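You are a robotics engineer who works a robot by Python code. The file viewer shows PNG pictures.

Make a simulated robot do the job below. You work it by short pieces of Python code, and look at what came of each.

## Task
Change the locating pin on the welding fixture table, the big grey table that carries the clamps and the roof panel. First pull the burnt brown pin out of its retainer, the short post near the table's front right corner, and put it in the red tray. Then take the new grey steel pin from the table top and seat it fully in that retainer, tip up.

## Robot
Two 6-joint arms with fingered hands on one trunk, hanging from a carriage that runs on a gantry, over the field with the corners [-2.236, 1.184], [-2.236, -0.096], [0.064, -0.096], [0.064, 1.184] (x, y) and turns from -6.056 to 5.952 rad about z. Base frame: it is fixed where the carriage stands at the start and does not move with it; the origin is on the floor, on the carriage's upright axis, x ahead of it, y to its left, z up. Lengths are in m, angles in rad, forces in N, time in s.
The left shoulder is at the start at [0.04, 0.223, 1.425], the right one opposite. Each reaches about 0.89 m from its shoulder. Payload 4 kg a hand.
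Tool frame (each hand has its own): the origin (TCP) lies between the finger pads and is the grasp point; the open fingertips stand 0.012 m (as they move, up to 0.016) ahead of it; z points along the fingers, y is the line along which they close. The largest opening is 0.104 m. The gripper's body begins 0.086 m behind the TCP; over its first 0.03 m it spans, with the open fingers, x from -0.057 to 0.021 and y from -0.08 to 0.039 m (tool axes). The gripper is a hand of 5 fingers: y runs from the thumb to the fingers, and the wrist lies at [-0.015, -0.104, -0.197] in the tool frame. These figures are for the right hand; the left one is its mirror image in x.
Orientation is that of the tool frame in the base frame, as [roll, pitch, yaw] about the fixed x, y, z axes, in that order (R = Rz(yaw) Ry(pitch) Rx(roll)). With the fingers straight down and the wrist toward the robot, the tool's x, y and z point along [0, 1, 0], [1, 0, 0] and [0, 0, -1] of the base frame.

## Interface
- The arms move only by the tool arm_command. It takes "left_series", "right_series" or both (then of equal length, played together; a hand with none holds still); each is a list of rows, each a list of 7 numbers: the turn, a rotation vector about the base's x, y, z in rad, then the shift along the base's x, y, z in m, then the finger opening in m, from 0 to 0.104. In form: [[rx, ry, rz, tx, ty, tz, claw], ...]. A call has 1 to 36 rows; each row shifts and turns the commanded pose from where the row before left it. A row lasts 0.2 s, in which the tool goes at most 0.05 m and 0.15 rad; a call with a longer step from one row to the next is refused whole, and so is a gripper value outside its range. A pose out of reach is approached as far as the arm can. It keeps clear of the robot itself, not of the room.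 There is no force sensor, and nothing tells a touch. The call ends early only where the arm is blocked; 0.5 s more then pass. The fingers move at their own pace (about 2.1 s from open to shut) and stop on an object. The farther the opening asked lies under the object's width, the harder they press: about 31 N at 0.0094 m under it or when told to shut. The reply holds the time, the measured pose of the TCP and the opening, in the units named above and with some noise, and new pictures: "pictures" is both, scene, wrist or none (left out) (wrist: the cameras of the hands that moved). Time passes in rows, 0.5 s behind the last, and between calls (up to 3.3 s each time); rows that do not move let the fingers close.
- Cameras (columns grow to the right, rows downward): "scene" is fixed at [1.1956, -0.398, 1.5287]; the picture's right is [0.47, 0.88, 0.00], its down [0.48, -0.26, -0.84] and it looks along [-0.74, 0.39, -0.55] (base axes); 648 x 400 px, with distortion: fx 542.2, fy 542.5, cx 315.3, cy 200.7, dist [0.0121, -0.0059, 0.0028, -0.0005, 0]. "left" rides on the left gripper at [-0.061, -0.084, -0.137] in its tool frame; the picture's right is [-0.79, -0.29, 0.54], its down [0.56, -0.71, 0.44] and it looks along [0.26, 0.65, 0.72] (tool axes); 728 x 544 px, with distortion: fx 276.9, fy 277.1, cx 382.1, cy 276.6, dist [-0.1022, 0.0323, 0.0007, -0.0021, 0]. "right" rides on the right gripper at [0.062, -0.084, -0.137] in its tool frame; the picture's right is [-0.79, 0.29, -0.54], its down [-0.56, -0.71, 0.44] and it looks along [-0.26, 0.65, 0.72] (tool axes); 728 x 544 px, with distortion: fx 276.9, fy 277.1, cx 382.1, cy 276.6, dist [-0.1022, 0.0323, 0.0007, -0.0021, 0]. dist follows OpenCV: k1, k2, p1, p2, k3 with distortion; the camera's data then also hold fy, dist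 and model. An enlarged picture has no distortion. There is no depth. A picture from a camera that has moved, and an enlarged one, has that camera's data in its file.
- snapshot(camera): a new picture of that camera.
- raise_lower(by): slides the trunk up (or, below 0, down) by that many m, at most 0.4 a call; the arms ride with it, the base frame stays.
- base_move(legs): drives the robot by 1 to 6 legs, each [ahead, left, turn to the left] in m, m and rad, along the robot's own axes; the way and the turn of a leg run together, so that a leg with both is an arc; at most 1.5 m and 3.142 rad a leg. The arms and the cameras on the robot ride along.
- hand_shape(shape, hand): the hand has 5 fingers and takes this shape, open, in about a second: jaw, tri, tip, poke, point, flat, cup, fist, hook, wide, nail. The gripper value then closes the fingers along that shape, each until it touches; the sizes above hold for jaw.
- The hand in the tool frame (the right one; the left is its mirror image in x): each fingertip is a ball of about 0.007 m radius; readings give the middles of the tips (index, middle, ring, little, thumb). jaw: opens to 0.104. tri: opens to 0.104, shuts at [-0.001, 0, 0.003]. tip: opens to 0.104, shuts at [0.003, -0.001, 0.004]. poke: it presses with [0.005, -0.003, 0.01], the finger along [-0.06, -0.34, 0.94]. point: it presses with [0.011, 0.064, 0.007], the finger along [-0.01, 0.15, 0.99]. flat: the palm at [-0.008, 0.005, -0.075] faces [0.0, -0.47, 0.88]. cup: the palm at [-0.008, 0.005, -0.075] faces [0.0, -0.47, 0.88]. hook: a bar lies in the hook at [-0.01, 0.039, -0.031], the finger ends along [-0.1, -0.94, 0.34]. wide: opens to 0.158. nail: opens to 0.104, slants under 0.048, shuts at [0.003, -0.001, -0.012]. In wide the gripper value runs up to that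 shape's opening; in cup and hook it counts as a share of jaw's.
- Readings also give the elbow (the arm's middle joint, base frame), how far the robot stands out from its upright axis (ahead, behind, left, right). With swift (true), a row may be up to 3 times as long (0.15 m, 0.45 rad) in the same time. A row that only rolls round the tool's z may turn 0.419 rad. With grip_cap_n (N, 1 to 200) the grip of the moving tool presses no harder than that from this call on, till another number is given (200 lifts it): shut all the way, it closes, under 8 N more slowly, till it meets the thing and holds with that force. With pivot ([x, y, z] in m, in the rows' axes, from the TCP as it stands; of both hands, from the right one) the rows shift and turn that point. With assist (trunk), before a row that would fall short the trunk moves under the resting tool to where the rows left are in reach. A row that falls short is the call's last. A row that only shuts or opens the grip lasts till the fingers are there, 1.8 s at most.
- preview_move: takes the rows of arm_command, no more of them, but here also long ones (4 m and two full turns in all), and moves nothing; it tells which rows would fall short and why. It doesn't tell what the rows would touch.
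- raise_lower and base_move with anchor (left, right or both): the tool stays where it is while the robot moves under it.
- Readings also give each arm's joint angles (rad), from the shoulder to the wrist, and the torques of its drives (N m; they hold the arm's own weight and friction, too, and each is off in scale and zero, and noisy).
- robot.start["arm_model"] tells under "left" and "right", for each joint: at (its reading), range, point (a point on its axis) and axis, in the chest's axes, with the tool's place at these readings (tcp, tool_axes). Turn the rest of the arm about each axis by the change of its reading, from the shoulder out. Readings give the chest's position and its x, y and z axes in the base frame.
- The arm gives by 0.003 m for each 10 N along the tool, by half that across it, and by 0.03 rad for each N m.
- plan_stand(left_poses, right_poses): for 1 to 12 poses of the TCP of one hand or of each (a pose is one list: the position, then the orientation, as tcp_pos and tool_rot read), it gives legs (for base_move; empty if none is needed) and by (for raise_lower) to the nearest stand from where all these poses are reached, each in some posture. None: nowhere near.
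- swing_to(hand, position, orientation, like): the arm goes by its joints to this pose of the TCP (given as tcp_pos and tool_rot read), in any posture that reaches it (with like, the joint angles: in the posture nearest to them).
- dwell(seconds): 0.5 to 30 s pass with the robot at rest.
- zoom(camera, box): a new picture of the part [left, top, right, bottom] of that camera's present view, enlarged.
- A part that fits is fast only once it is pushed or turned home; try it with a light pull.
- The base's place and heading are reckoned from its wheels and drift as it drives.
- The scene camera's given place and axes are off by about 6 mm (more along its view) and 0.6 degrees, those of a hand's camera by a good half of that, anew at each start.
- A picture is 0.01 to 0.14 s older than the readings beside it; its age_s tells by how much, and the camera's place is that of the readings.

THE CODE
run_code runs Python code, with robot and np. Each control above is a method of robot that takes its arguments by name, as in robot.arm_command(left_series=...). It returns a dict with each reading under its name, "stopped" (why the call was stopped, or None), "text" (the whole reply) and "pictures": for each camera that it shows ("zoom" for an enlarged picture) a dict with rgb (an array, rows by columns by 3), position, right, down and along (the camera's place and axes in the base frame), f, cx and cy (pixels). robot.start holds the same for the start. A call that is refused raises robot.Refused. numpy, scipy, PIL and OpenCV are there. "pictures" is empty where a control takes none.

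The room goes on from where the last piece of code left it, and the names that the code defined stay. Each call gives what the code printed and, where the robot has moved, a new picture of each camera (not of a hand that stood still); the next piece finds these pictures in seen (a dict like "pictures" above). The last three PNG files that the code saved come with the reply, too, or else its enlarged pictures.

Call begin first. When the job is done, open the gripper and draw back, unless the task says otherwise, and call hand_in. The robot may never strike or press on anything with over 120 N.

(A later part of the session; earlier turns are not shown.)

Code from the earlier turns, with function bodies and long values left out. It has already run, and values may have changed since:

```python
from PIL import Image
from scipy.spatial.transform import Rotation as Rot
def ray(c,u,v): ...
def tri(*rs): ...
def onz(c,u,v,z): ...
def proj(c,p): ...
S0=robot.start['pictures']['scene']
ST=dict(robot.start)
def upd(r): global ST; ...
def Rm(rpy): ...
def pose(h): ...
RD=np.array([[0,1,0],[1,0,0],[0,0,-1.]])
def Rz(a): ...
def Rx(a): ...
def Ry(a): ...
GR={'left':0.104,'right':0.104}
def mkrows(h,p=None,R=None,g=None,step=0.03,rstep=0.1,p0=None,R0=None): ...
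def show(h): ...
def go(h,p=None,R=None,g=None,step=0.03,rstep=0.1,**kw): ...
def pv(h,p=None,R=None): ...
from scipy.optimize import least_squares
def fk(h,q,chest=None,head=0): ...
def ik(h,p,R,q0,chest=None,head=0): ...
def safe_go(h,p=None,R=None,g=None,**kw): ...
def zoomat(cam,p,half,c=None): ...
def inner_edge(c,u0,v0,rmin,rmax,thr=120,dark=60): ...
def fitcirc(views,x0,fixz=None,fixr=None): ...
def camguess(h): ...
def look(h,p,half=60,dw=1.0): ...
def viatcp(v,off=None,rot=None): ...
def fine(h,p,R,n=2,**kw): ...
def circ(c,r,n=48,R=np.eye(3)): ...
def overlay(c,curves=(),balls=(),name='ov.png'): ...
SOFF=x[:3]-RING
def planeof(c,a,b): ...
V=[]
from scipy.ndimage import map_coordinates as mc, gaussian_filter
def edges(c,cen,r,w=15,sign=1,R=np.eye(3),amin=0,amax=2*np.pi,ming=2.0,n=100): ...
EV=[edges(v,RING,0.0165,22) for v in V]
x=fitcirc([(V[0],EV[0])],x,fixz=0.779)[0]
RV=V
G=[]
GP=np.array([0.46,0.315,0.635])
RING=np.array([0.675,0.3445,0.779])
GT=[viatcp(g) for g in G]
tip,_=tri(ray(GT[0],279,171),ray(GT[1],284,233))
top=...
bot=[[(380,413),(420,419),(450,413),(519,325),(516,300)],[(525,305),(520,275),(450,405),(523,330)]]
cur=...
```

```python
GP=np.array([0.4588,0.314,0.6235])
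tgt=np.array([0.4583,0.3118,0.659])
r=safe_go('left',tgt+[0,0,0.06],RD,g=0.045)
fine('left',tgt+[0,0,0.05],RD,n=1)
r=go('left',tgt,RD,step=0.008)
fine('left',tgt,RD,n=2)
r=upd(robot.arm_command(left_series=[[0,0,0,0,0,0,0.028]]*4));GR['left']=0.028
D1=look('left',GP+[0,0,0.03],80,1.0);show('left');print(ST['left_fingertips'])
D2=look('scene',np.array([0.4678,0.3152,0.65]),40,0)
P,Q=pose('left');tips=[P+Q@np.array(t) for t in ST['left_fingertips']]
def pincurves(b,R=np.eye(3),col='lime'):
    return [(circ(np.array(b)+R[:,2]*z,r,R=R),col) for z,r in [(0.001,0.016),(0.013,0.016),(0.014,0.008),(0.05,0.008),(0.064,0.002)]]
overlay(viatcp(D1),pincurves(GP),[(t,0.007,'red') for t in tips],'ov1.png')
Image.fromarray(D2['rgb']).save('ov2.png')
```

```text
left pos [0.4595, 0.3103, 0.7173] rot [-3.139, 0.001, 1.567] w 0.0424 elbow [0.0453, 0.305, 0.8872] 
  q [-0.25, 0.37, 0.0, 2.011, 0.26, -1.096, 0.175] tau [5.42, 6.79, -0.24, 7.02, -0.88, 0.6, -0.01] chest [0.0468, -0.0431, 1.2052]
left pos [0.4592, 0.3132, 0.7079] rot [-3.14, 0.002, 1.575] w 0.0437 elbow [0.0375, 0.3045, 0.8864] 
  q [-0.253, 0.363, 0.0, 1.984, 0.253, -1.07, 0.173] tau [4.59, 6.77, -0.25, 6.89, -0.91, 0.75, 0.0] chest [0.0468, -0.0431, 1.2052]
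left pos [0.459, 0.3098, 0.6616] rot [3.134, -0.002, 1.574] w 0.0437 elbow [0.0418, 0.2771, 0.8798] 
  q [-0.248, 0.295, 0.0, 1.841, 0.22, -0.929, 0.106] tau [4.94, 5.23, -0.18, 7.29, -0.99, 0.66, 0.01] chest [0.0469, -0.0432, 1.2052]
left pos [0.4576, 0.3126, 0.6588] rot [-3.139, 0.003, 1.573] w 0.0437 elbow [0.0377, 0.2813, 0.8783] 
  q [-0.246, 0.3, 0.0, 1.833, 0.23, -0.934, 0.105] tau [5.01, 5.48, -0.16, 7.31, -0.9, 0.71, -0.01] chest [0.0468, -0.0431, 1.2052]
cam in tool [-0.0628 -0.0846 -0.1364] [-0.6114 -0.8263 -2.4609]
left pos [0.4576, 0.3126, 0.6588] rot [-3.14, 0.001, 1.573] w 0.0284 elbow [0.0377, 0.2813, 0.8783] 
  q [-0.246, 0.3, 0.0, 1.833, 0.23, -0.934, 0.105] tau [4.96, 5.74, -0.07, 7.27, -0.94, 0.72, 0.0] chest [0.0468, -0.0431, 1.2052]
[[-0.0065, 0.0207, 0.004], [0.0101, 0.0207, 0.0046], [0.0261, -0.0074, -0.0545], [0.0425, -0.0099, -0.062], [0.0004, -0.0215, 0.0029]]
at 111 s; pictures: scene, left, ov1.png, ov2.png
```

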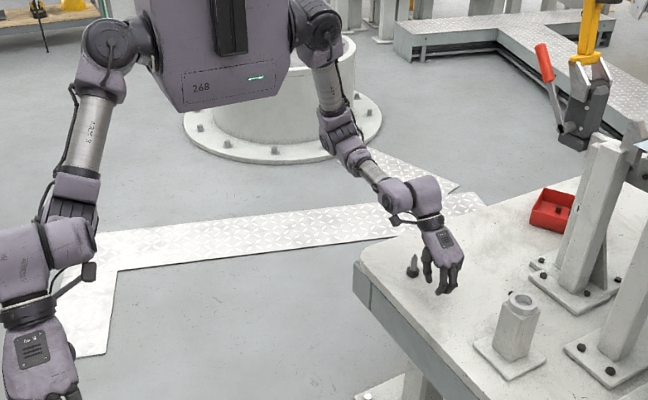

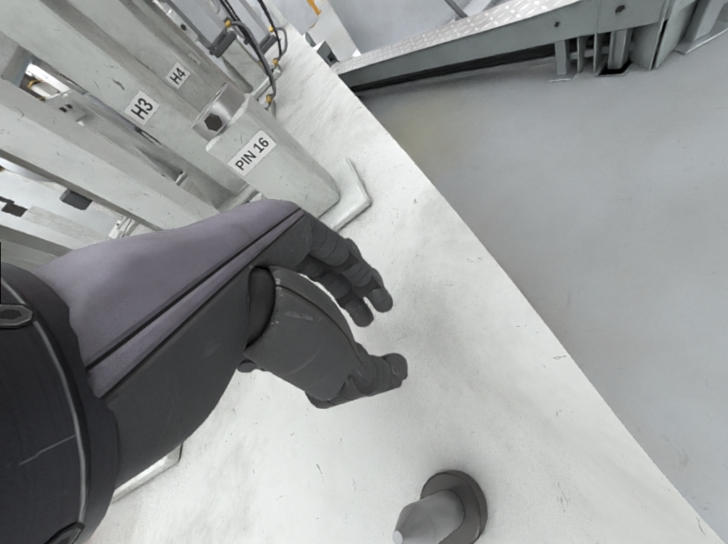

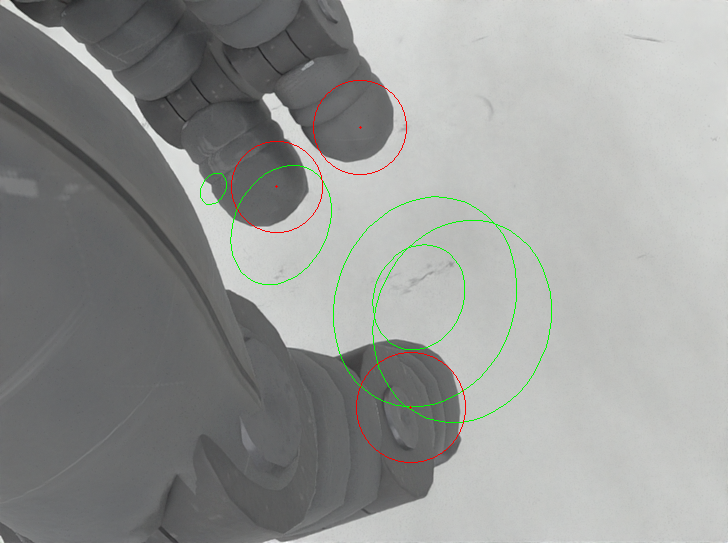

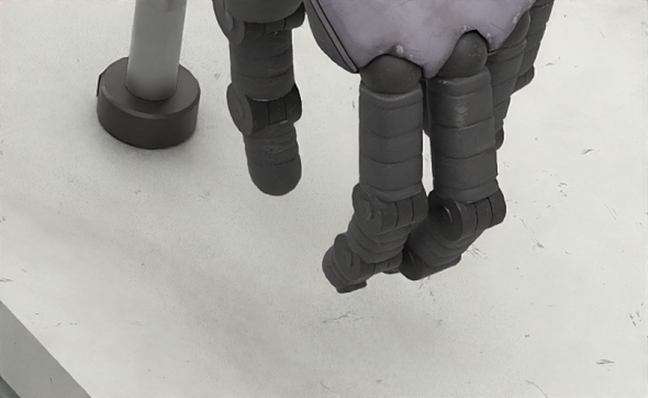

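```python
L5=seen['left'];S5=seen['scene']
print('now at',onz(L5,455,505,0.637), 'scene shift',onz(S5,412,271,0.62)-onz(S0,433,295,0.62))
r=upd(robot.arm_command(left_series=[[0,0,0,0,0,0.008,0.028]]*4+[[0,0,0,0,0,0.015,0.028]]*4));show('left')
upd(robot.dwell(seconds=2))
g=onz(L5,455,505,0.637)
G=[look('left',g+[0,0,0.01],70,0)]
D2=look('scene',g+[0.009,0,0.0],40,0)
```

```text
now at [0.3655 0.3156 0.637 ] scene shift [-0.0954  0.0083 -0.    ]
left pos [0.4562, 0.3123, 0.7495] rot [-3.14, 0.001, 1.573] w 0.0284 elbow [0.0387, 0.3216, 0.8954] 
  q [-0.26, 0.429, 0.0, 2.108, 0.279, -1.175, 0.241] tau [4.64, 7.12, -0.35, 6.84, -0.9, 0.64, 0.03] chest [0.0469, -0.0429, 1.2052]
cam in tool [-0.0614 -0.0823 -0.1386] [-0.6114 -0.8284 -2.4597]
at 115 s; pictures: scene, left, 187_zoom.png, 188_zoom.png
```

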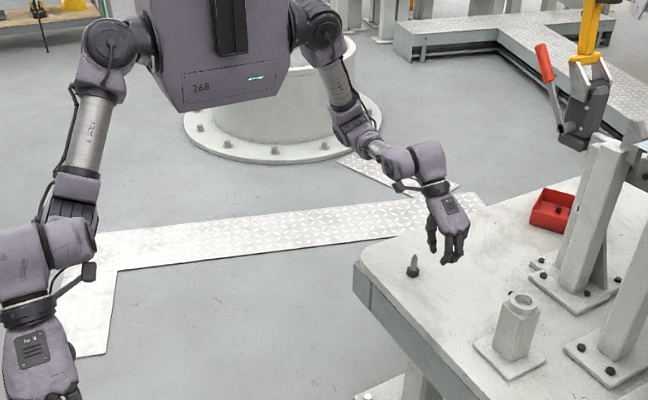

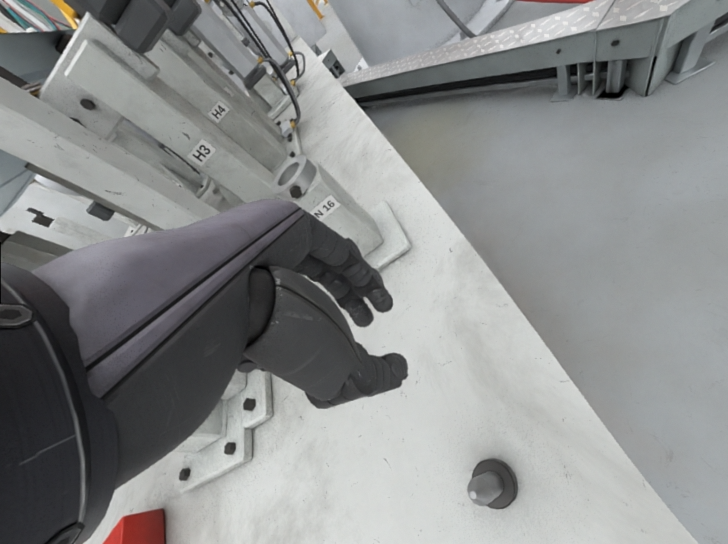

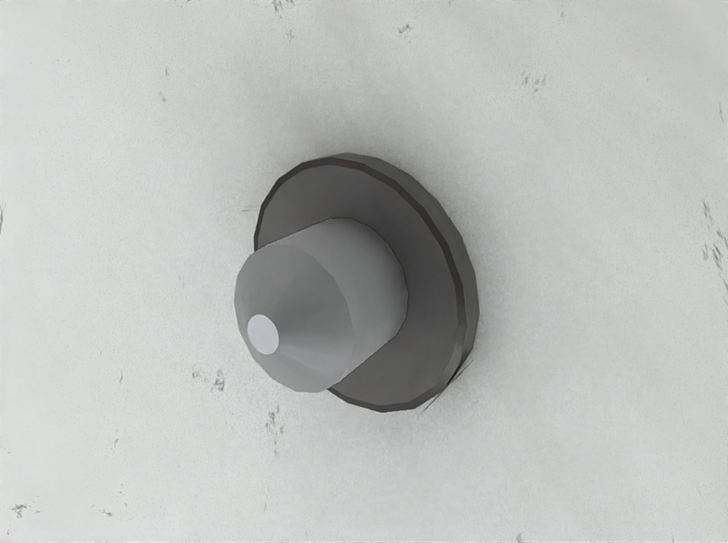

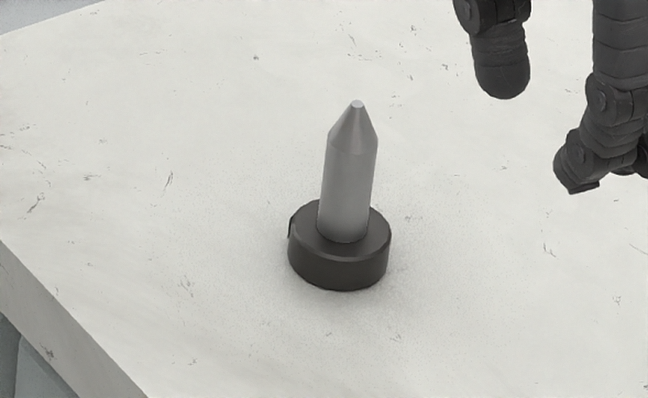

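```python
print('tip',onz(viatcp(G[0]),263,334,0.687))
for p in ([0.366,0.314,0.75],[0.366,0.314,0.72],[0.366,0.314,0.659]):
    q,e,el=ik('left',np.array(p),RD,ST['left_joint angles']);print(p,q.round(2),round(e,4),el.round(3))
r=safe_go('left',[0.366,0.315,0.725],RD,g=0.045,step=0.015)
if r is not None: G.append(look('left',g+[0,0,0.015],70,1.0))
```

```text
tip [0.3651 0.3198 0.687 ]
[0.366, 0.314, 0.75] [-0.62  0.6   0.    2.29  0.21 -0.98  0.46] 0.0 [-0.053  0.374  0.956]
[0.366, 0.314, 0.72] [-0.59  0.51  0.    2.2   0.2  -0.94  0.36] 0.0 [-0.055  0.347  0.938]
[0.366, 0.314, 0.659] [-0.53  0.37  0.    2.01  0.19 -0.81  0.21] 0.0 [-0.05   0.306  0.914]
left pos [0.3678, 0.3149, 0.7273] rot [3.139, -0.007, 1.566] w 0.045 elbow [-0.0501, 0.3545, 0.9467] 
  q [-0.604, 0.538, 0.0, 2.215, 0.195, -0.93, 0.393] tau [-0.27, 7.09, -0.15, 6.81, -1.05, 0.76, 0.03] chest [0.0469, -0.0431, 1.2052]
cam in tool [-0.0604 -0.0838 -0.1369] [-0.6091 -0.8296 -2.4595]
at 118 s; pictures: scene, left, 193_zoom.png
```

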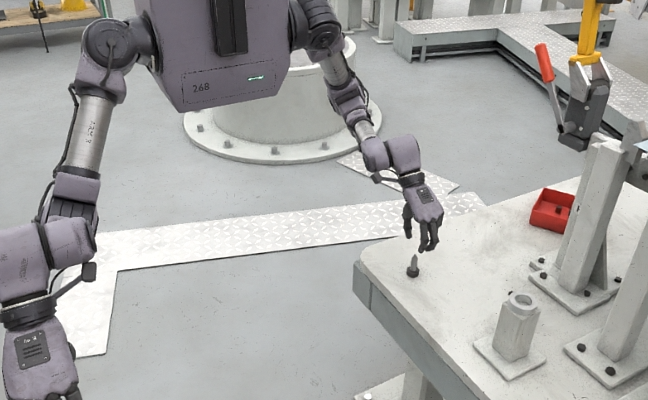

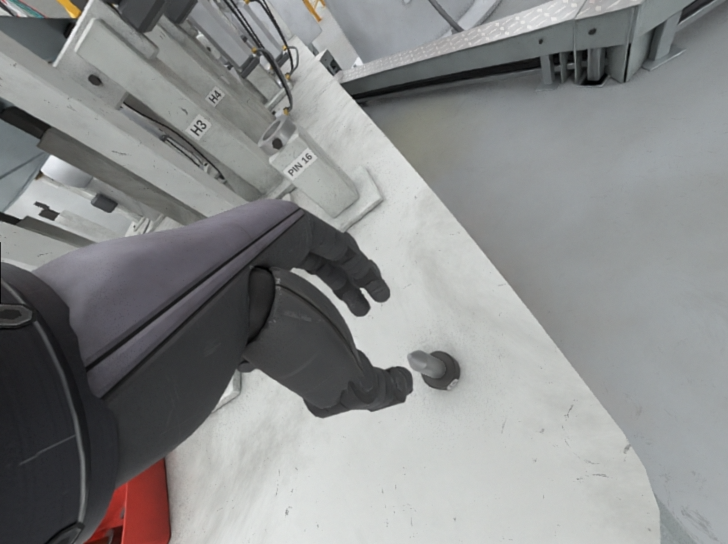

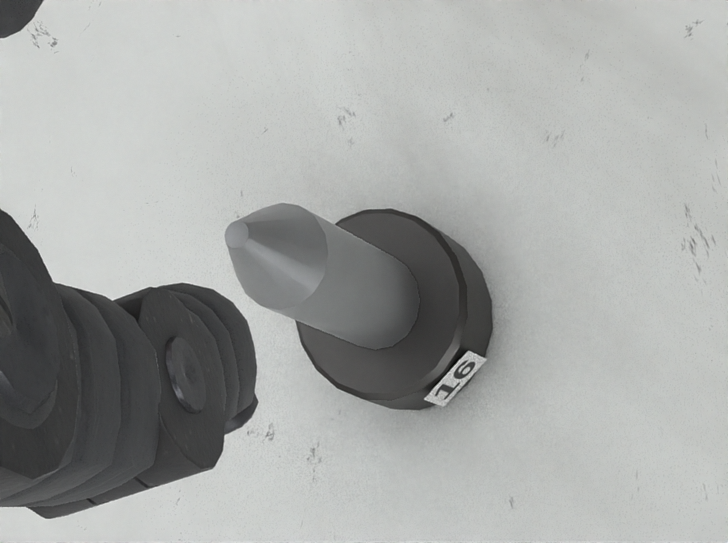

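```python
GT=[viatcp(x) for x in G]
tip,e=tri(ray(GT[0],263,334),ray(GT[1],236,235));print(tip,e,onz(GT[1],236,235,0.687))
GP=np.array([tip[0],tip[1],0.6235])
tgt=np.array([GP[0]-0.0005,GP[1]-0.0022,0.659])
fine('left',tgt+[0,0,0.052],RD,n=1)
r=go('left',tgt,RD,step=0.006)
fine('left',tgt,RD,n=2)
D1=look('left',GP+[0,0,0.03],80,0.5);show('left');print(ST['left_fingertips'])
D2=look('scene',GP+[0.009,0,0.02],40,0)
P,Q=pose('left');tips=[P+Q@np.array(t) for t in ST['left_fingertips']]
overlay(viatcp(D1),pincurves(GP),[(t,0.007,'red') for t in tips],'ov1.png')
Image.fromarray(D2['rgb']).save('ov2.png')
```

```text
[0.365  0.3204 0.6854] [0.0001, 0.0001] [0.3643 0.3199 0.687 ]
left pos [0.3651, 0.3186, 0.7108] rot [-3.14, 0.004, 1.574] w 0.045 elbow [-0.0546, 0.3492, 0.9433] 
  q [-0.602, 0.518, 0.0, 2.171, 0.201, -0.895, 0.377] tau [0.25, 6.71, -0.13, 6.8, -1.08, 0.68, 0.01] chest [0.0469, -0.0431, 1.2052]
left pos [0.3628, 0.3186, 0.6583] rot [-3.14, 0.004, 1.574] w 0.045 elbow [-0.0517, 0.3131, 0.9195] 
  q [-0.553, 0.403, 0.0, 2.007, 0.199, -0.792, 0.244] tau [0.19, 5.46, -0.2, 7.12, -1.07, 0.76, -0.01] chest [0.0468, -0.0432, 1.2052]
left pos [0.3645, 0.3184, 0.6593] rot [-3.141, 0.003, 1.573] w 0.045 elbow [-0.0503, 0.3144, 0.9176] 
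  q [-0.55, 0.401, 0.0, 2.007, 0.199, -0.796, 0.244] tau [0.47, 5.73, -0.16, 7.03, -0.97, 0.72, -0.02] chest [0.0468, -0.0431, 1.2052]
cam in tool [-0.0627 -0.0819 -0.1368] [-0.6139 -0.8295 -2.4596]
left pos [0.3645, 0.3184, 0.6593] rot [-3.141, 0.003, 1.573] w 0.045 elbow [-0.0503, 0.3144, 0.9176] 
  q [-0.55, 0.401, 0.0, 2.007, 0.199, -0.796, 0.244] tau [0.64, 5.63, -0.34, 7.01, -0.99, 0.69, 0.0] chest [0.0468, -0.0431, 1.2052]
[[-0.0079, 0.0295, 0.0039], [0.0103, 0.0303, 0.0037], [0.0261, -0.0074, -0.0545], [0.0425, -0.0099, -0.062], [0.0002, -0.0297, 0.003]]
at 125 s; pictures: scene, left, ov1.png, ov2.png
```

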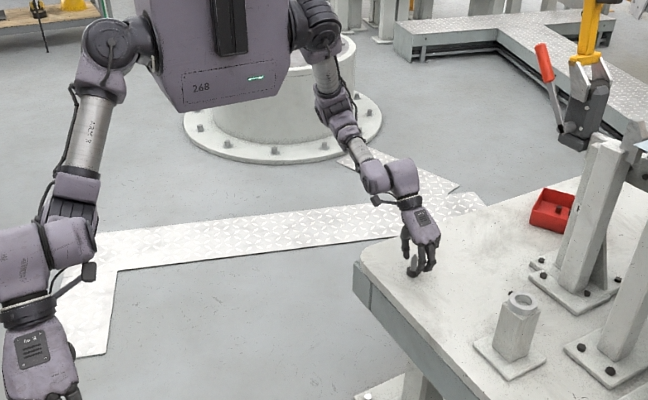

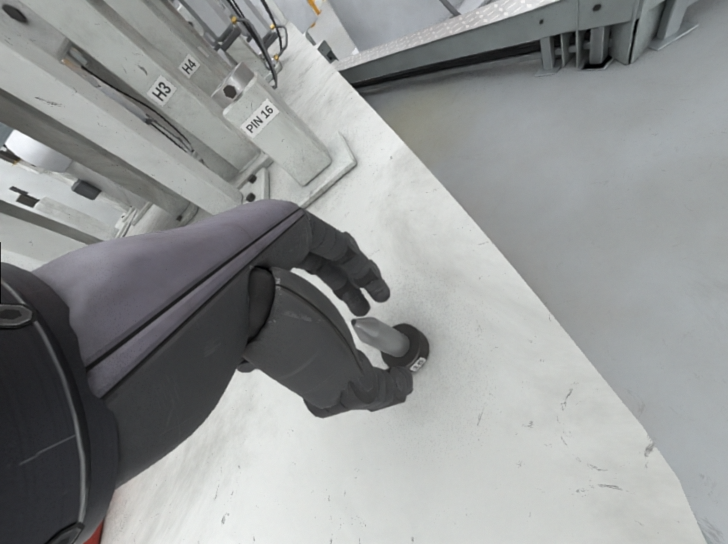

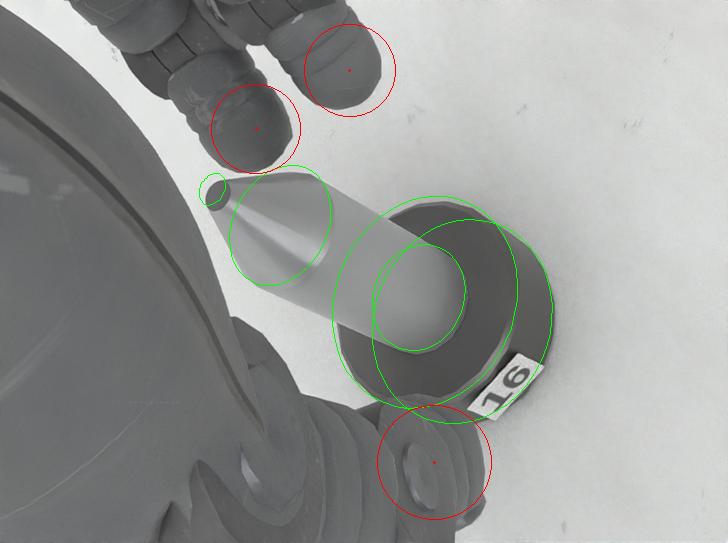

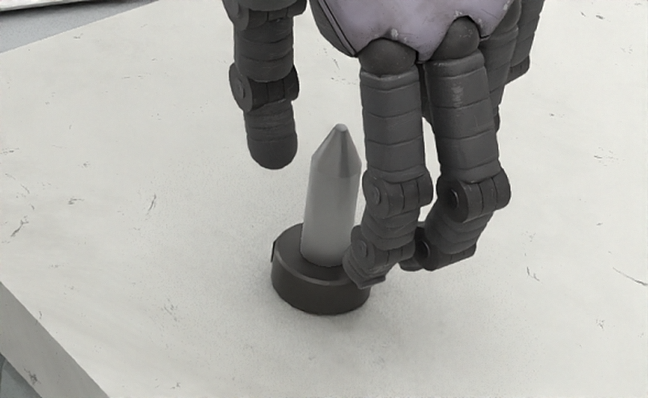

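```python
D1a,D2a=D1,D2
r=upd(robot.arm_command(left_series=[[0,0,0,0,0,0,0.024]]*4,grip_cap_n=10));show('left')
r=upd(robot.arm_command(left_series=[[0,0,0,0,0,0,0.0]]*6,grip_cap_n=10));GR['left']=0.0
D1=look('left',GP+[0,0,0.03],80,1.0);show('left');print(ST['left_fingertips'])
D2=look('scene',GP+[0.009,0,0.02],40,0)
P,Q=pose('left');tips=[P+Q@np.array(t) for t in ST['left_fingertips']]
overlay(viatcp(D1),pincurves(GP),[(t,0.007,'red') for t in tips],'ov1.png')
Image.fromarray(D2['rgb']).save('ov2.png')
```

```text
left pos [0.3645, 0.3184, 0.6593] rot [-3.141, 0.003, 1.573] w 0.0233 elbow [-0.0503, 0.3144, 0.9176] 
  q [-0.55, 0.401, 0.0, 2.007, 0.199, -0.796, 0.244] tau [0.45, 6.09, -0.28, 6.88, -0.98, 0.71, -0.01] chest [0.0468, -0.0431, 1.2052]
cam in tool [-0.0627 -0.0819 -0.1367] [-0.6139 -0.8295 -2.4596]
left pos [0.3644, 0.3183, 0.6591] rot [-3.141, 0.003, 1.573] w 0.009 elbow [-0.0503, 0.3144, 0.9176] 
  q [-0.55, 0.4, 0.0, 2.005, 0.199, -0.796, 0.243] tau [0.85, 6.2, -0.18, 7.2, -1.01, 0.8, 0.02] chest [0.0468, -0.0431, 1.2052]
[[-0.0062, 0.0093, 0.003], [0.01, 0.0092, 0.0041], [0.0266, -0.0044, -0.0669], [0.0432, -0.0067, -0.0699], [0.0005, -0.0146, 0.0028]]
at 130 s; pictures: scene, left, ov1.png, ov2.png
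```

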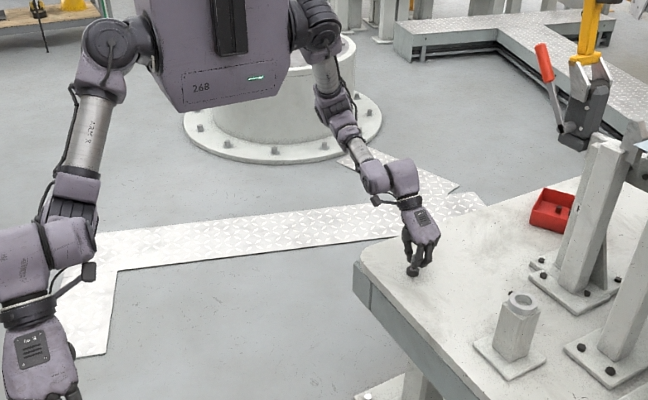

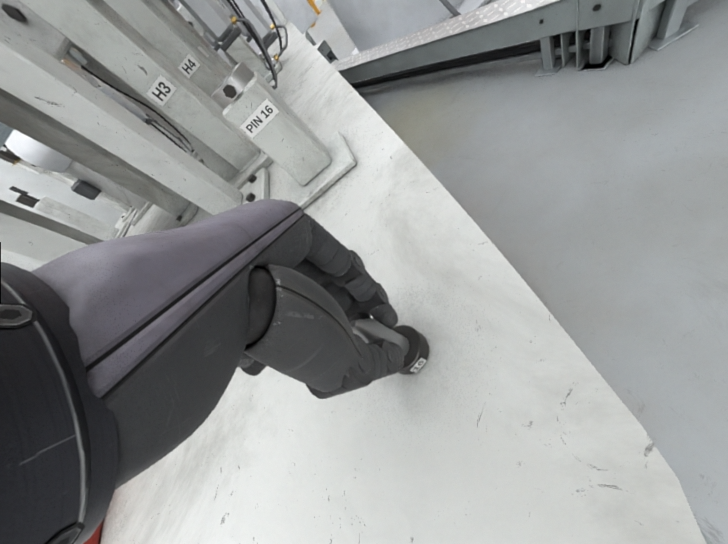

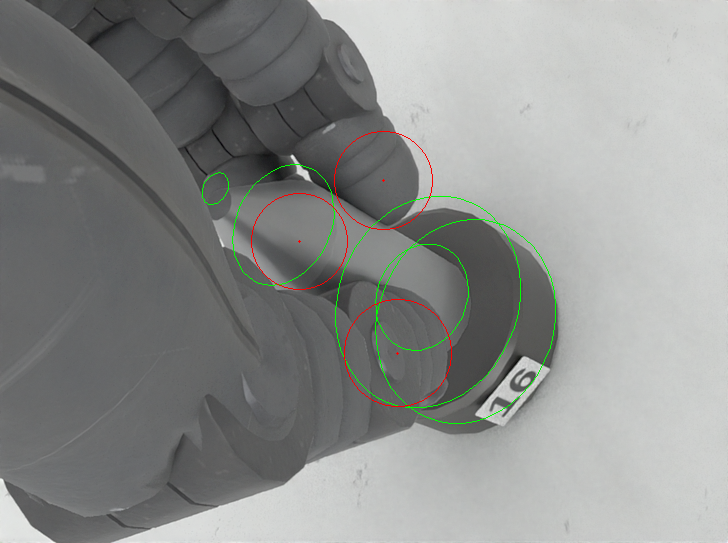

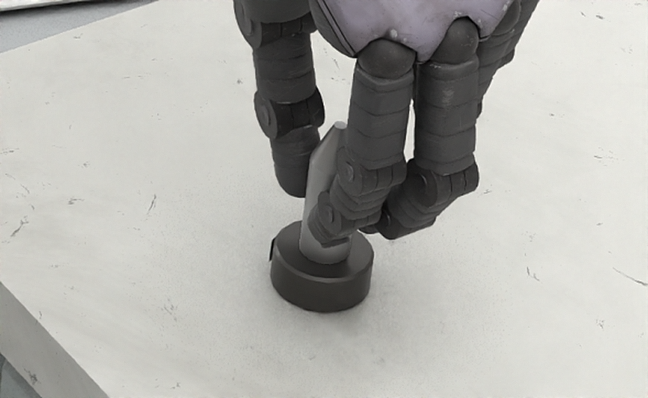

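```python
D1b,D2b=D1,D2
r=upd(robot.arm_command(left_series=[[0,0,0,0,0,0.002,0.0]]*5+[[0,0,0,0,0,0.004,0.0]]*5))
D1=look('left',GP+[0,0,0.06],80,1.0);show('left');print(ST['left_fingertips'])
D2=look('scene',GP+[0.009,0,0.05],40,0)
P,Q=pose('left')
b=P+Q@(D1b['R'].T@(GP+[-0.001,0,0]-D1b['tcp']));print(b)
overlay(viatcp(D1),pincurves(b),[],'ov1.png')
Image.fromarray(D2['rgb']).save('ov2.png')
```

```text
cam in tool [-0.0602 -0.0831 -0.1362] [-0.6116 -0.8274 -2.46  ]
left pos [0.3639, 0.3171, 0.6898] rot [-3.141, 0.003, 1.573] w 0.0092 elbow [-0.0565, 0.3326, 0.9337] 
  q [-0.583, 0.464, 0.0, 2.107, 0.197, -0.855, 0.318] tau [0.97, 6.14, -0.15, 7.49, -1.15, 0.8, -0.01] chest [0.0468, -0.0432, 1.2052]
[[-0.0062, 0.0093, 0.003], [0.0101, 0.0098, 0.0029], [0.0266, -0.0044, -0.0669], [0.0432, -0.0067, -0.0699], [0.0001, -0.0127, 0.0032]]
[0.3635 0.3192 0.6542]
at 133 s; pictures: scene, left, ov1.png, ov2.png
```

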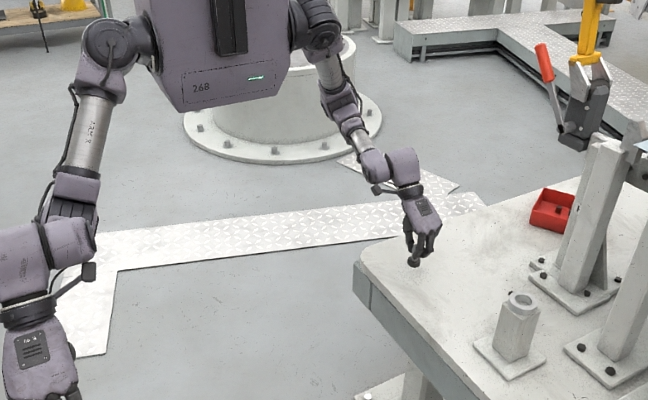

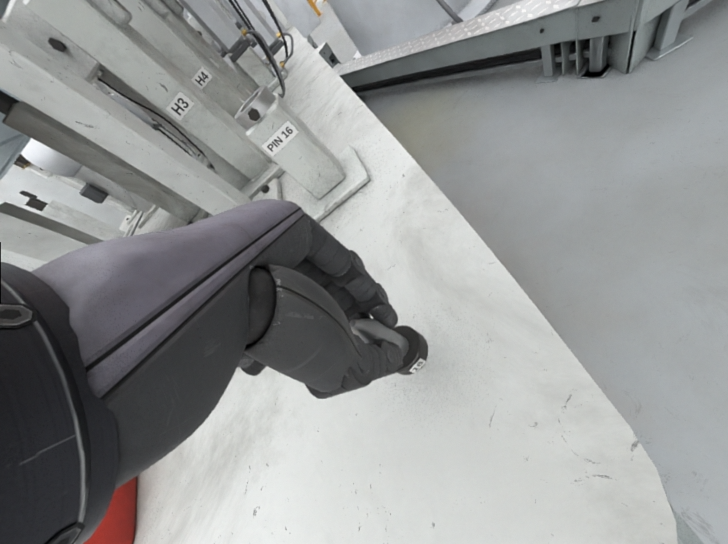

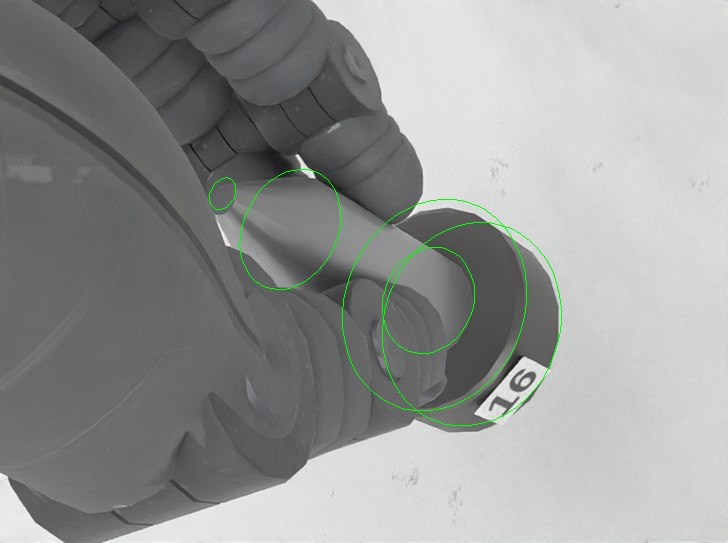

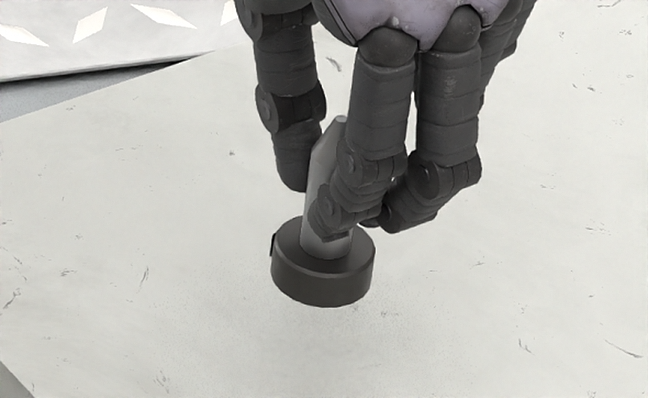

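```python
r=safe_go('left',[0.49,0.33,0.85],RD,step=0.015)
r=safe_go('left',[0.676,0.3425,0.85],RD,step=0.015)
r=go('left',[0.676,0.3425,0.826],RD,step=0.005)
fine('left',np.array([0.676,0.3425,0.826]),RD,n=1)
print(ST['left_fingertips'])
F1=look('left',RING+[0,0,0.025],75,0.5)
F2=look('scene',RING+SOFF+[0,0,0.025],40,0)
```

```text
left pos [0.4894, 0.3305, 0.8497] rot [-3.141, 0.003, 1.573] w 0.0095 elbow [0.0895, 0.3903, 0.9306] 
  q [-0.103, 0.656, 0.0, 2.22, 0.471, -1.382, 0.394] tau [6.98, 9.52, -0.37, 6.31, -1.26, 0.89, 0.03] chest [0.0468, -0.0431, 1.2052]
left pos [0.6783, 0.3419, 0.8498] rot [3.139, 0.0, 1.574] w 0.0095 elbow [0.2836, 0.28, 0.9343] 
  q [0.538, 0.293, 0.0, 1.48, 0.29, -1.374, -0.021] tau [16.66, 5.23, -0.22, 7.91, -0.9, 0.95, 0.06] chest [0.0468, -0.0432, 1.2052]
left pos [0.6737, 0.3425, 0.8257] rot [3.14, -0.002, 1.564] w 0.0082 elbow [0.2752, 0.2782, 0.9318] 
  q [0.506, 0.291, 0.0, 1.452, 0.297, -1.318, -0.037] tau [16.34, 6.49, -0.31, 7.99, -0.81, 0.92, 0.06] chest [0.0466, -0.0432, 1.2052]
left pos [0.6767, 0.3429, 0.8245] rot [-3.135, -0.006, 1.573] w 0.0082 elbow [0.2812, 0.2735, 0.9334] 
  q [0.518, 0.283, 0.0, 1.436, 0.281, -1.321, -0.033] tau [16.71, 5.6, -0.12, 7.83, -0.83, 0.86, 0.0] chest [0.0467, -0.0432, 1.2052]
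[[-0.0064, 0.0094, 0.0036], [0.0101, 0.0098, 0.0029], [0.0266, -0.0044, -0.0669], [0.0432, -0.0067, -0.0699], [0.0001, -0.0127, 0.0032]]
cam in tool [-0.0619 -0.0837 -0.1369] [-0.6152 -0.8306 -2.4564]
at 143 s; pictures: scene, left, 228_zoom.png, 229_zoom.png
```

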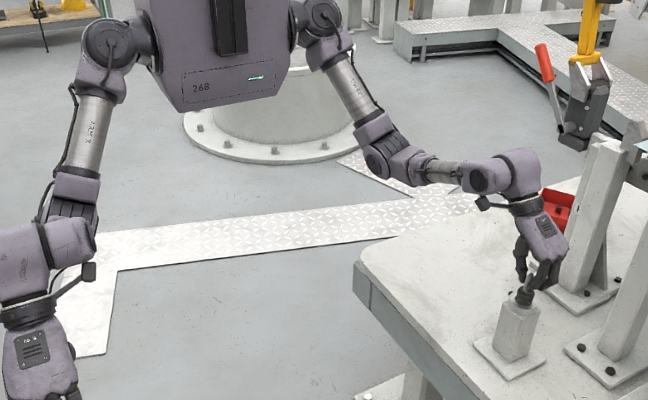

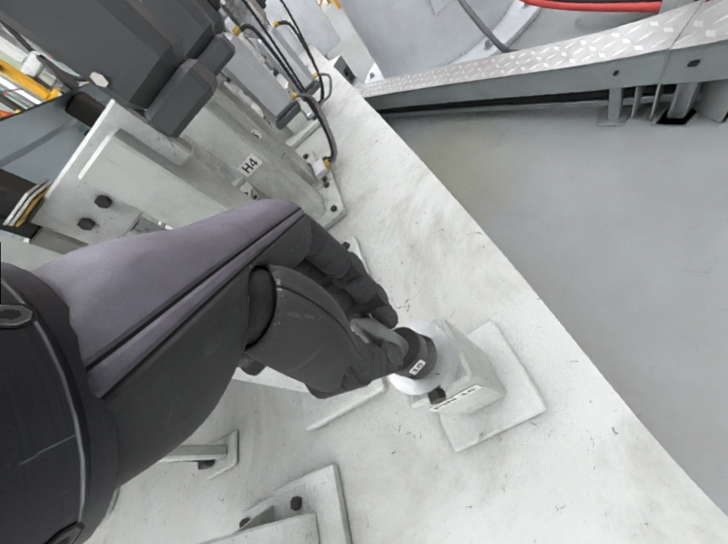

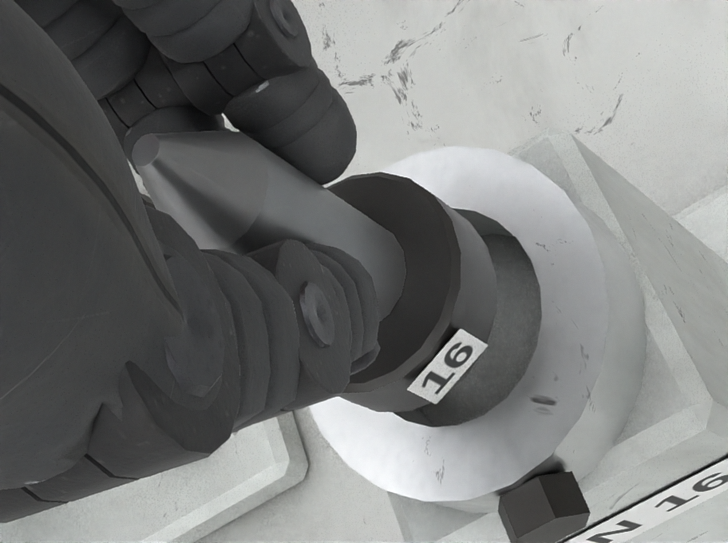

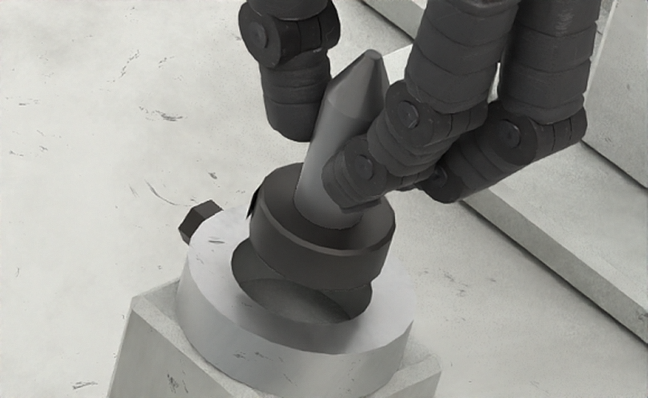

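```python
# ring outer radius
v=viatcp(RV[1]);e=edges(v,RING,0.027,15,sign=-1,ming=1.5);print('outer',fitcirc([(v,e)],[*RING,0.027],fixz=0.779))
def fix_to_ring(c,arcs):
    # shift the camera so that the ring is seen at RING
    c=dict(c)
    for w in (18,5):
        O=[];D=[];RR=[]
        for r,sign,a0,a1 in arcs:
            for p in edges(c,RING,r,w,sign=sign,amin=np.radians(a0),amax=np.radians(a1),ming=1.5,n=40):
                o,d=ray(c,*p);O.append(o);D.append(d);RR.append(r)
        O,D,RR=map(np.array,(O,D,RR));Pp=O+D*((RING[2]-O[:,2])/D[:,2])[:,None]
        s=least_squares(lambda x:np.hypot(Pp[:,0]-x[0],Pp[:,1]-x[1])-RR,RING[:2],loss='cauchy',f_scale=0.0002,x_scale=0.001)
        c['position']=c['position']+np.r_[RING[:2]-s.x,0]
        print('ring shift',RING[:2]-s.x,np.median(abs(s.fun)),len(RR))
    return c
def up(c,k=2,box=None):
    return c
F1c=fix_to_ring(viatcp(F1),[(0.0165,1,170,330),(0.027,-1,-40,20),(0.027,-1,110,170)])
F2s=dict(F2);F2s['position']=F2['position']-SOFF
F2c=fix_to_ring(F2s,[(0.0165,1,-130,40)])
tp,e=tri(ray(F1c,146,149),ray(F2c,372,54));print('tip',tp,e)
P,Q=pose('left');b=P+Q@(D1b['R'].T@(GP+[-0.002,0,0]-D1b['tcp']));print('pred base',b)
ringc=[(circ(RING,0.0165),'cyan'),(circ(RING,0.027),'cyan')]
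overlay(F1c,pincurves(b)+ringc,[],'ov1.png');overlay(F2c,pincurves(b)+ringc,[],'ov2.png')
```

```text
outer (array([0.6747, 0.3444, 0.779 , 0.0267]), 0.0002877751404531486, 91)
ring shift [ 0.0009 -0.0005] 0.00019934946492220287 113
ring shift [0. 0.] 0.00018588488224350816 109
ring shift [0.0013 0.0001] 9.08585338364673e-05 36
ring shift [ 0. -0.] 4.954552655870789e-05 30
tip [0.6776 0.3438 0.8519] [0.0001, 0.0001]
pred base [0.675  0.3453 0.7888]
at 143 s; pictures: ov1.png, ov2.png
```

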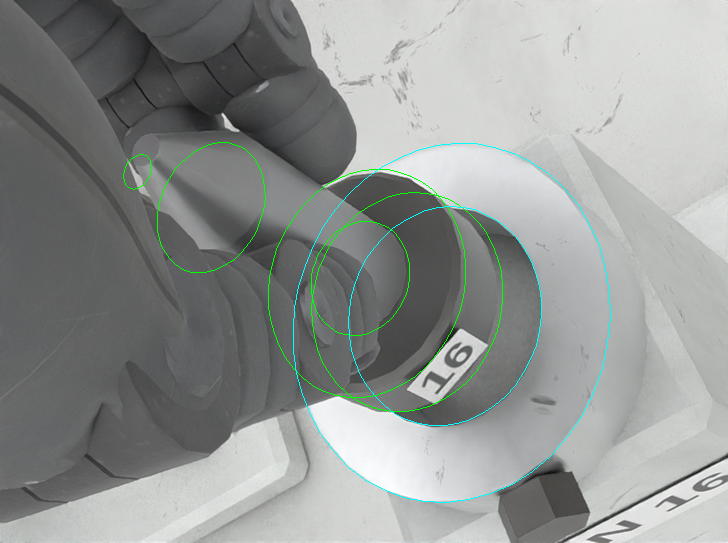

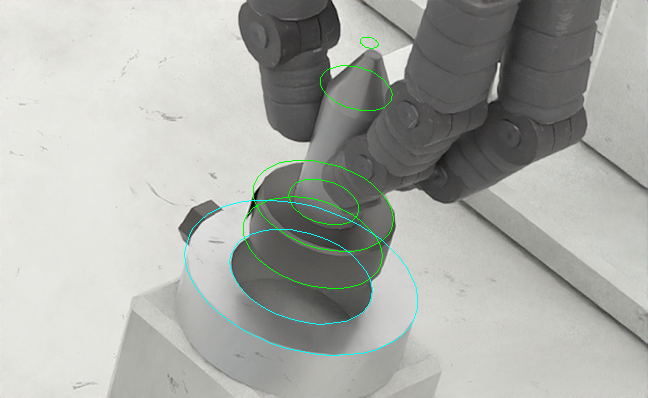

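```python
def crop(c,box,name,k=3,gam=0.6):
    im=Image.fromarray(np.clip(255*(c['rgb']/255.)**gam,0,255).astype(np.uint8)).crop(box);im=im.resize((im.width*k,im.height*k),Image.BICUBIC);im.save(name)
crop(F1,(300,160,560,440),'c1.png',3);crop(F2,(220,140,420,330),'c2.png',4)
```

```text
at 143 s; pictures: c1.png, c2.png
```

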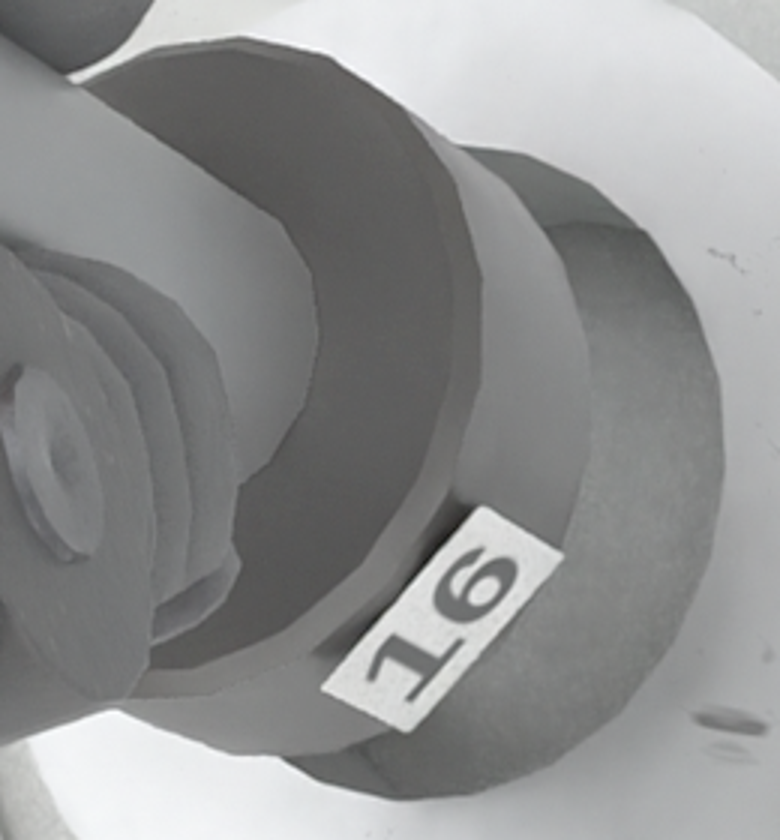

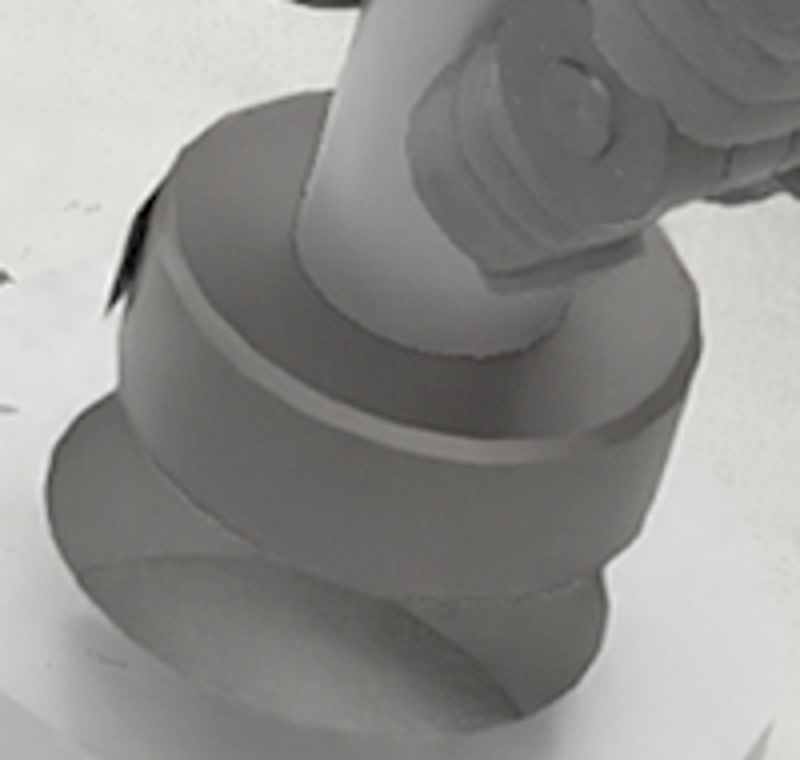

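```python
def uncrop(pts,o,k): return [((u+0.5)/k-0.5+o[0],(v+0.5)/k-0.5+o[1]) for u,v in pts]
def fitpin(obs,tips,x0):
    # obs: (cam, pts, level) level 'bot'/'top'; x = centre of bottom edge(3), tilt(2), height of top edge, tip height
    def f(x):
        R=Rot.from_rotvec([x[3],x[4],0]).as_matrix();n=R[:,2];res=[]
        for c,pts,lv in obs:
            cen=x[:3]+n*(0 if lv=='bot' else x[5])
            for p in pts:
                o,d=ray(c,*p);q=o+d*((cen-o)@n)/(d@n);res.append(np.linalg.norm(q-cen)-0.0159)
        for c,p in tips:
            o,d=ray(c,*p);res+=list(2*np.cross(x[:3]+n*x[6]-o,d))
        return np.array(res)*1000
    s=least_squares(f,x0,x_scale=[.001]*3+[.02]*2+[.001]*2,loss='soft_l1',f_scale=0.2)
    return s.x,np.std(s.fun)
obs=[(F1c,uncrop([(505,185),(550,245),(580,330),(590,420),(578,510),(360,743),(290,756),(230,752),(160,730)],(300,160),3),'bot'),
(F1c,uncrop([(160,50),(240,37),(320,52),(400,105),(455,185),(482,280),(478,390),(455,480),(215,692),(300,657)],(300,160),3),'top'),
(F2c,uncrop([(122,395),(160,468),(215,522),(265,550),(380,595),(460,601),(560,588),(605,565),(640,535)],(220,140),4),'bot'),
(F2c,uncrop([(160,245),(190,310),(270,388),(380,442),(470,463),(560,458),(640,432),(697,372)],(220,140),4),'top')]
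x,sd=fitpin(obs,[(F1c,(146,149)),(F2c,(372,54))],[*b,0,0,0.012,0.062]);print(x,sd,'offset',x[:3]-RING,'tilt deg',np.degrees(x[3:5]))
PX=x
```

```text
[0.6752 0.3465 0.7896 0.0425 0.0378 0.0119 0.0624] 0.1283686125973758 offset [0.0002 0.002  0.0106] tilt deg [2.4374 2.168 ]
at 143 s; pictures: none, as the robot has not moved
```

```python
P,Q=pose('left');piv=PX[:3]-P
r=upd(robot.arm_command(left_series=[[-PX[3]/4,-PX[4]/4,0,-0.0002/4,-0.002/4,0,0.0]]*4+[[0,0,0,0,0,-0.00125,0.0]]*4,pivot=list(map(float,piv))));show('left')
PINT=(Q.T@(PX[:3]-P),Q.T@Rot.from_rotvec([PX[3],PX[4],0]).as_matrix())
def measure():
    F1=look('left',RING+[0,0,0.02],75,1.0);F2=look('scene',RING+SOFF+[0,0,0.025],40,0)
    F1c=fix_to_ring(viatcp(F1),[(0.0165,1,190,310),(0.0267,-1,-40,20),(0.0267,-1,110,170)])
    F2c=dict(F2);F2c['position']=F2['position']-SOFF-np.array([-0.0013,-0.0001,0])
    return F1c,F2c
def autofit(F1c,F2c,x0,tips=()):
    x=np.array(x0)
    for w in (7,4,3):
        R=Rot.from_rotvec([x[3],x[4],0]).as_matrix();obs=[]
        for c,lv,a0,a1,sg in [(F1c,'top',-45,10,1),(F1c,'top',-130,-60,1),(F1c,'bot',110,150,1),(F2c,'top',-110,30,-1),(F2c,'bot',-110,-50,1),(F2c,'bot',0,40,1)]:
            cen=x[:3]+R[:,2]*(0 if lv=='bot' else x[5])
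            pts=edges(c,cen,0.0159,w,sign=sg,R=R,amin=np.radians(a0),amax=np.radians(a1),ming=0.8,n=12)
            obs.append((c,pts,lv))
        x,sd=fitpin(obs,tips,x)
    return x,sd
def curves(x,col='lime'):
    R=Rot.from_rotvec([x[3],x[4],0]).as_matrix()
    return [(circ(x[:3]+R[:,2]*z,r,R=R),col) for z,r in [(0,0.0159),(0.0119,0.0159),(0.0624,0.0018)]]
F1c,F2c=measure();show('left')
P,Q=pose('left');n=(Q@PINT[1])[:,2];xp=np.r_[P+Q@PINT[0],-n[1],n[0],0.0119,0.0624];print('pred',xp)
ringc=[(circ(RING,0.0165),'cyan')]
overlay(F1c,curves(xp)+ringc,[],'ov1.png');overlay(F2c,curves(xp)+ringc,[],'ov2.png')
```

```text
left pos [0.6751, 0.3422, 0.8186] rot [3.11, 0.038, 1.573] w 0.008 elbow [0.2677, 0.2834, 0.9275] 
  q [0.482, 0.311, 0.0, 1.461, 0.346, -1.271, -0.014] tau [16.21, 6.04, -0.23, 7.71, -0.83, 1.0, 0.03] chest [0.0467, -0.0432, 1.2052]
cam in tool [-0.0621 -0.0835 -0.1376] [-0.6142 -0.8282 -2.4581]
ring shift [0.0018 0.0001] 0.00015313881219442688 117
ring shift [ 0.0001 -0.    ] 0.00014080555985998208 107
left pos [0.6751, 0.3421, 0.8187] rot [3.11, 0.038, 1.573] w 0.008 elbow [0.2677, 0.2834, 0.9275] 
  q [0.482, 0.311, 0.0, 1.461, 0.346, -1.271, -0.014] tau [16.49, 6.36, -0.12, 7.74, -0.8, 0.91, 0.0] chest [0.0467, -0.0432, 1.2052]
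pred [ 0.6751  0.3442  0.7838 -0.0014 -0.0004  0.0119  0.0624]
at 146 s; pictures: scene, left, ov1.png, ov2.png
```

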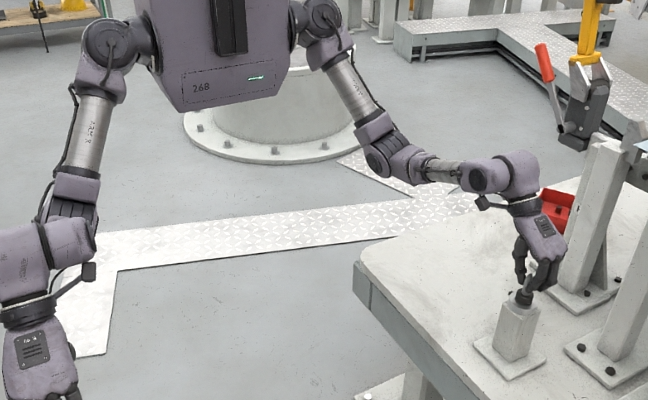

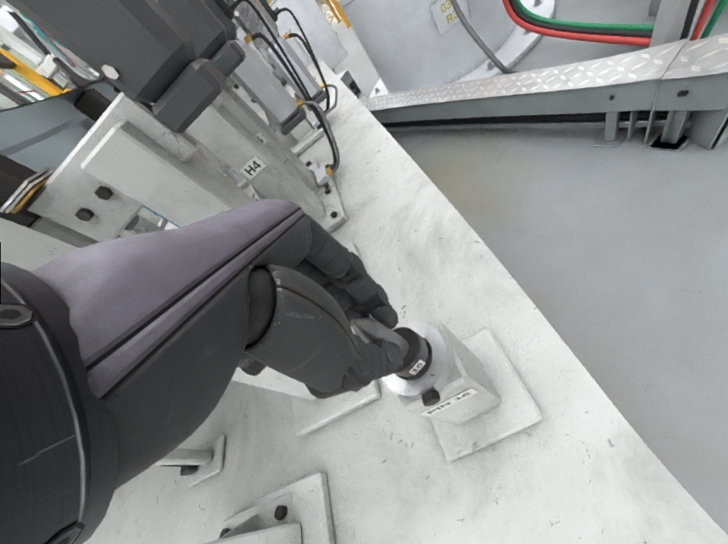

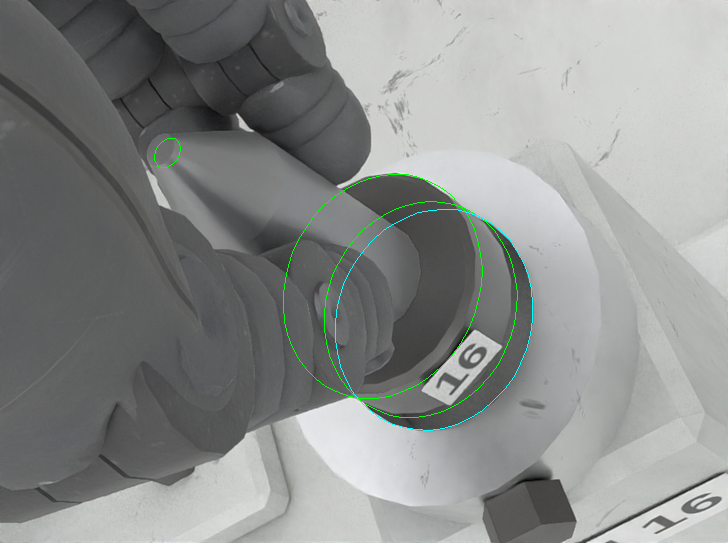

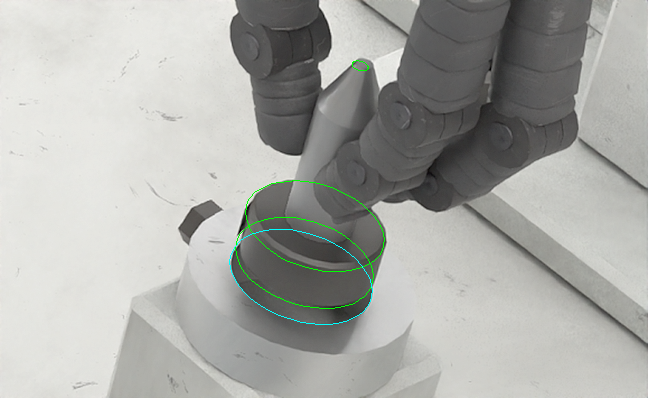

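```python
x,sd=autofit(F1c,F2c,xp,[(F1c,(163,149)),(F2c,(363,62))]);print(x,sd,'offset',x[:3]-RING,'tilt',np.degrees(x[3:5]))
overlay(F1c,curves(x)+ringc,[],'ov1.png');overlay(F2c,curves(x)+ringc,[],'ov2.png');PX=x
```

```text
[0.6751 0.3448 0.784  0.0042 0.0037 0.0128 0.0632] 0.19390076863496145 offset [0.0001 0.0003 0.005 ] tilt [0.2415 0.212 ]
at 146 s; pictures: ov1.png, ov2.png
```

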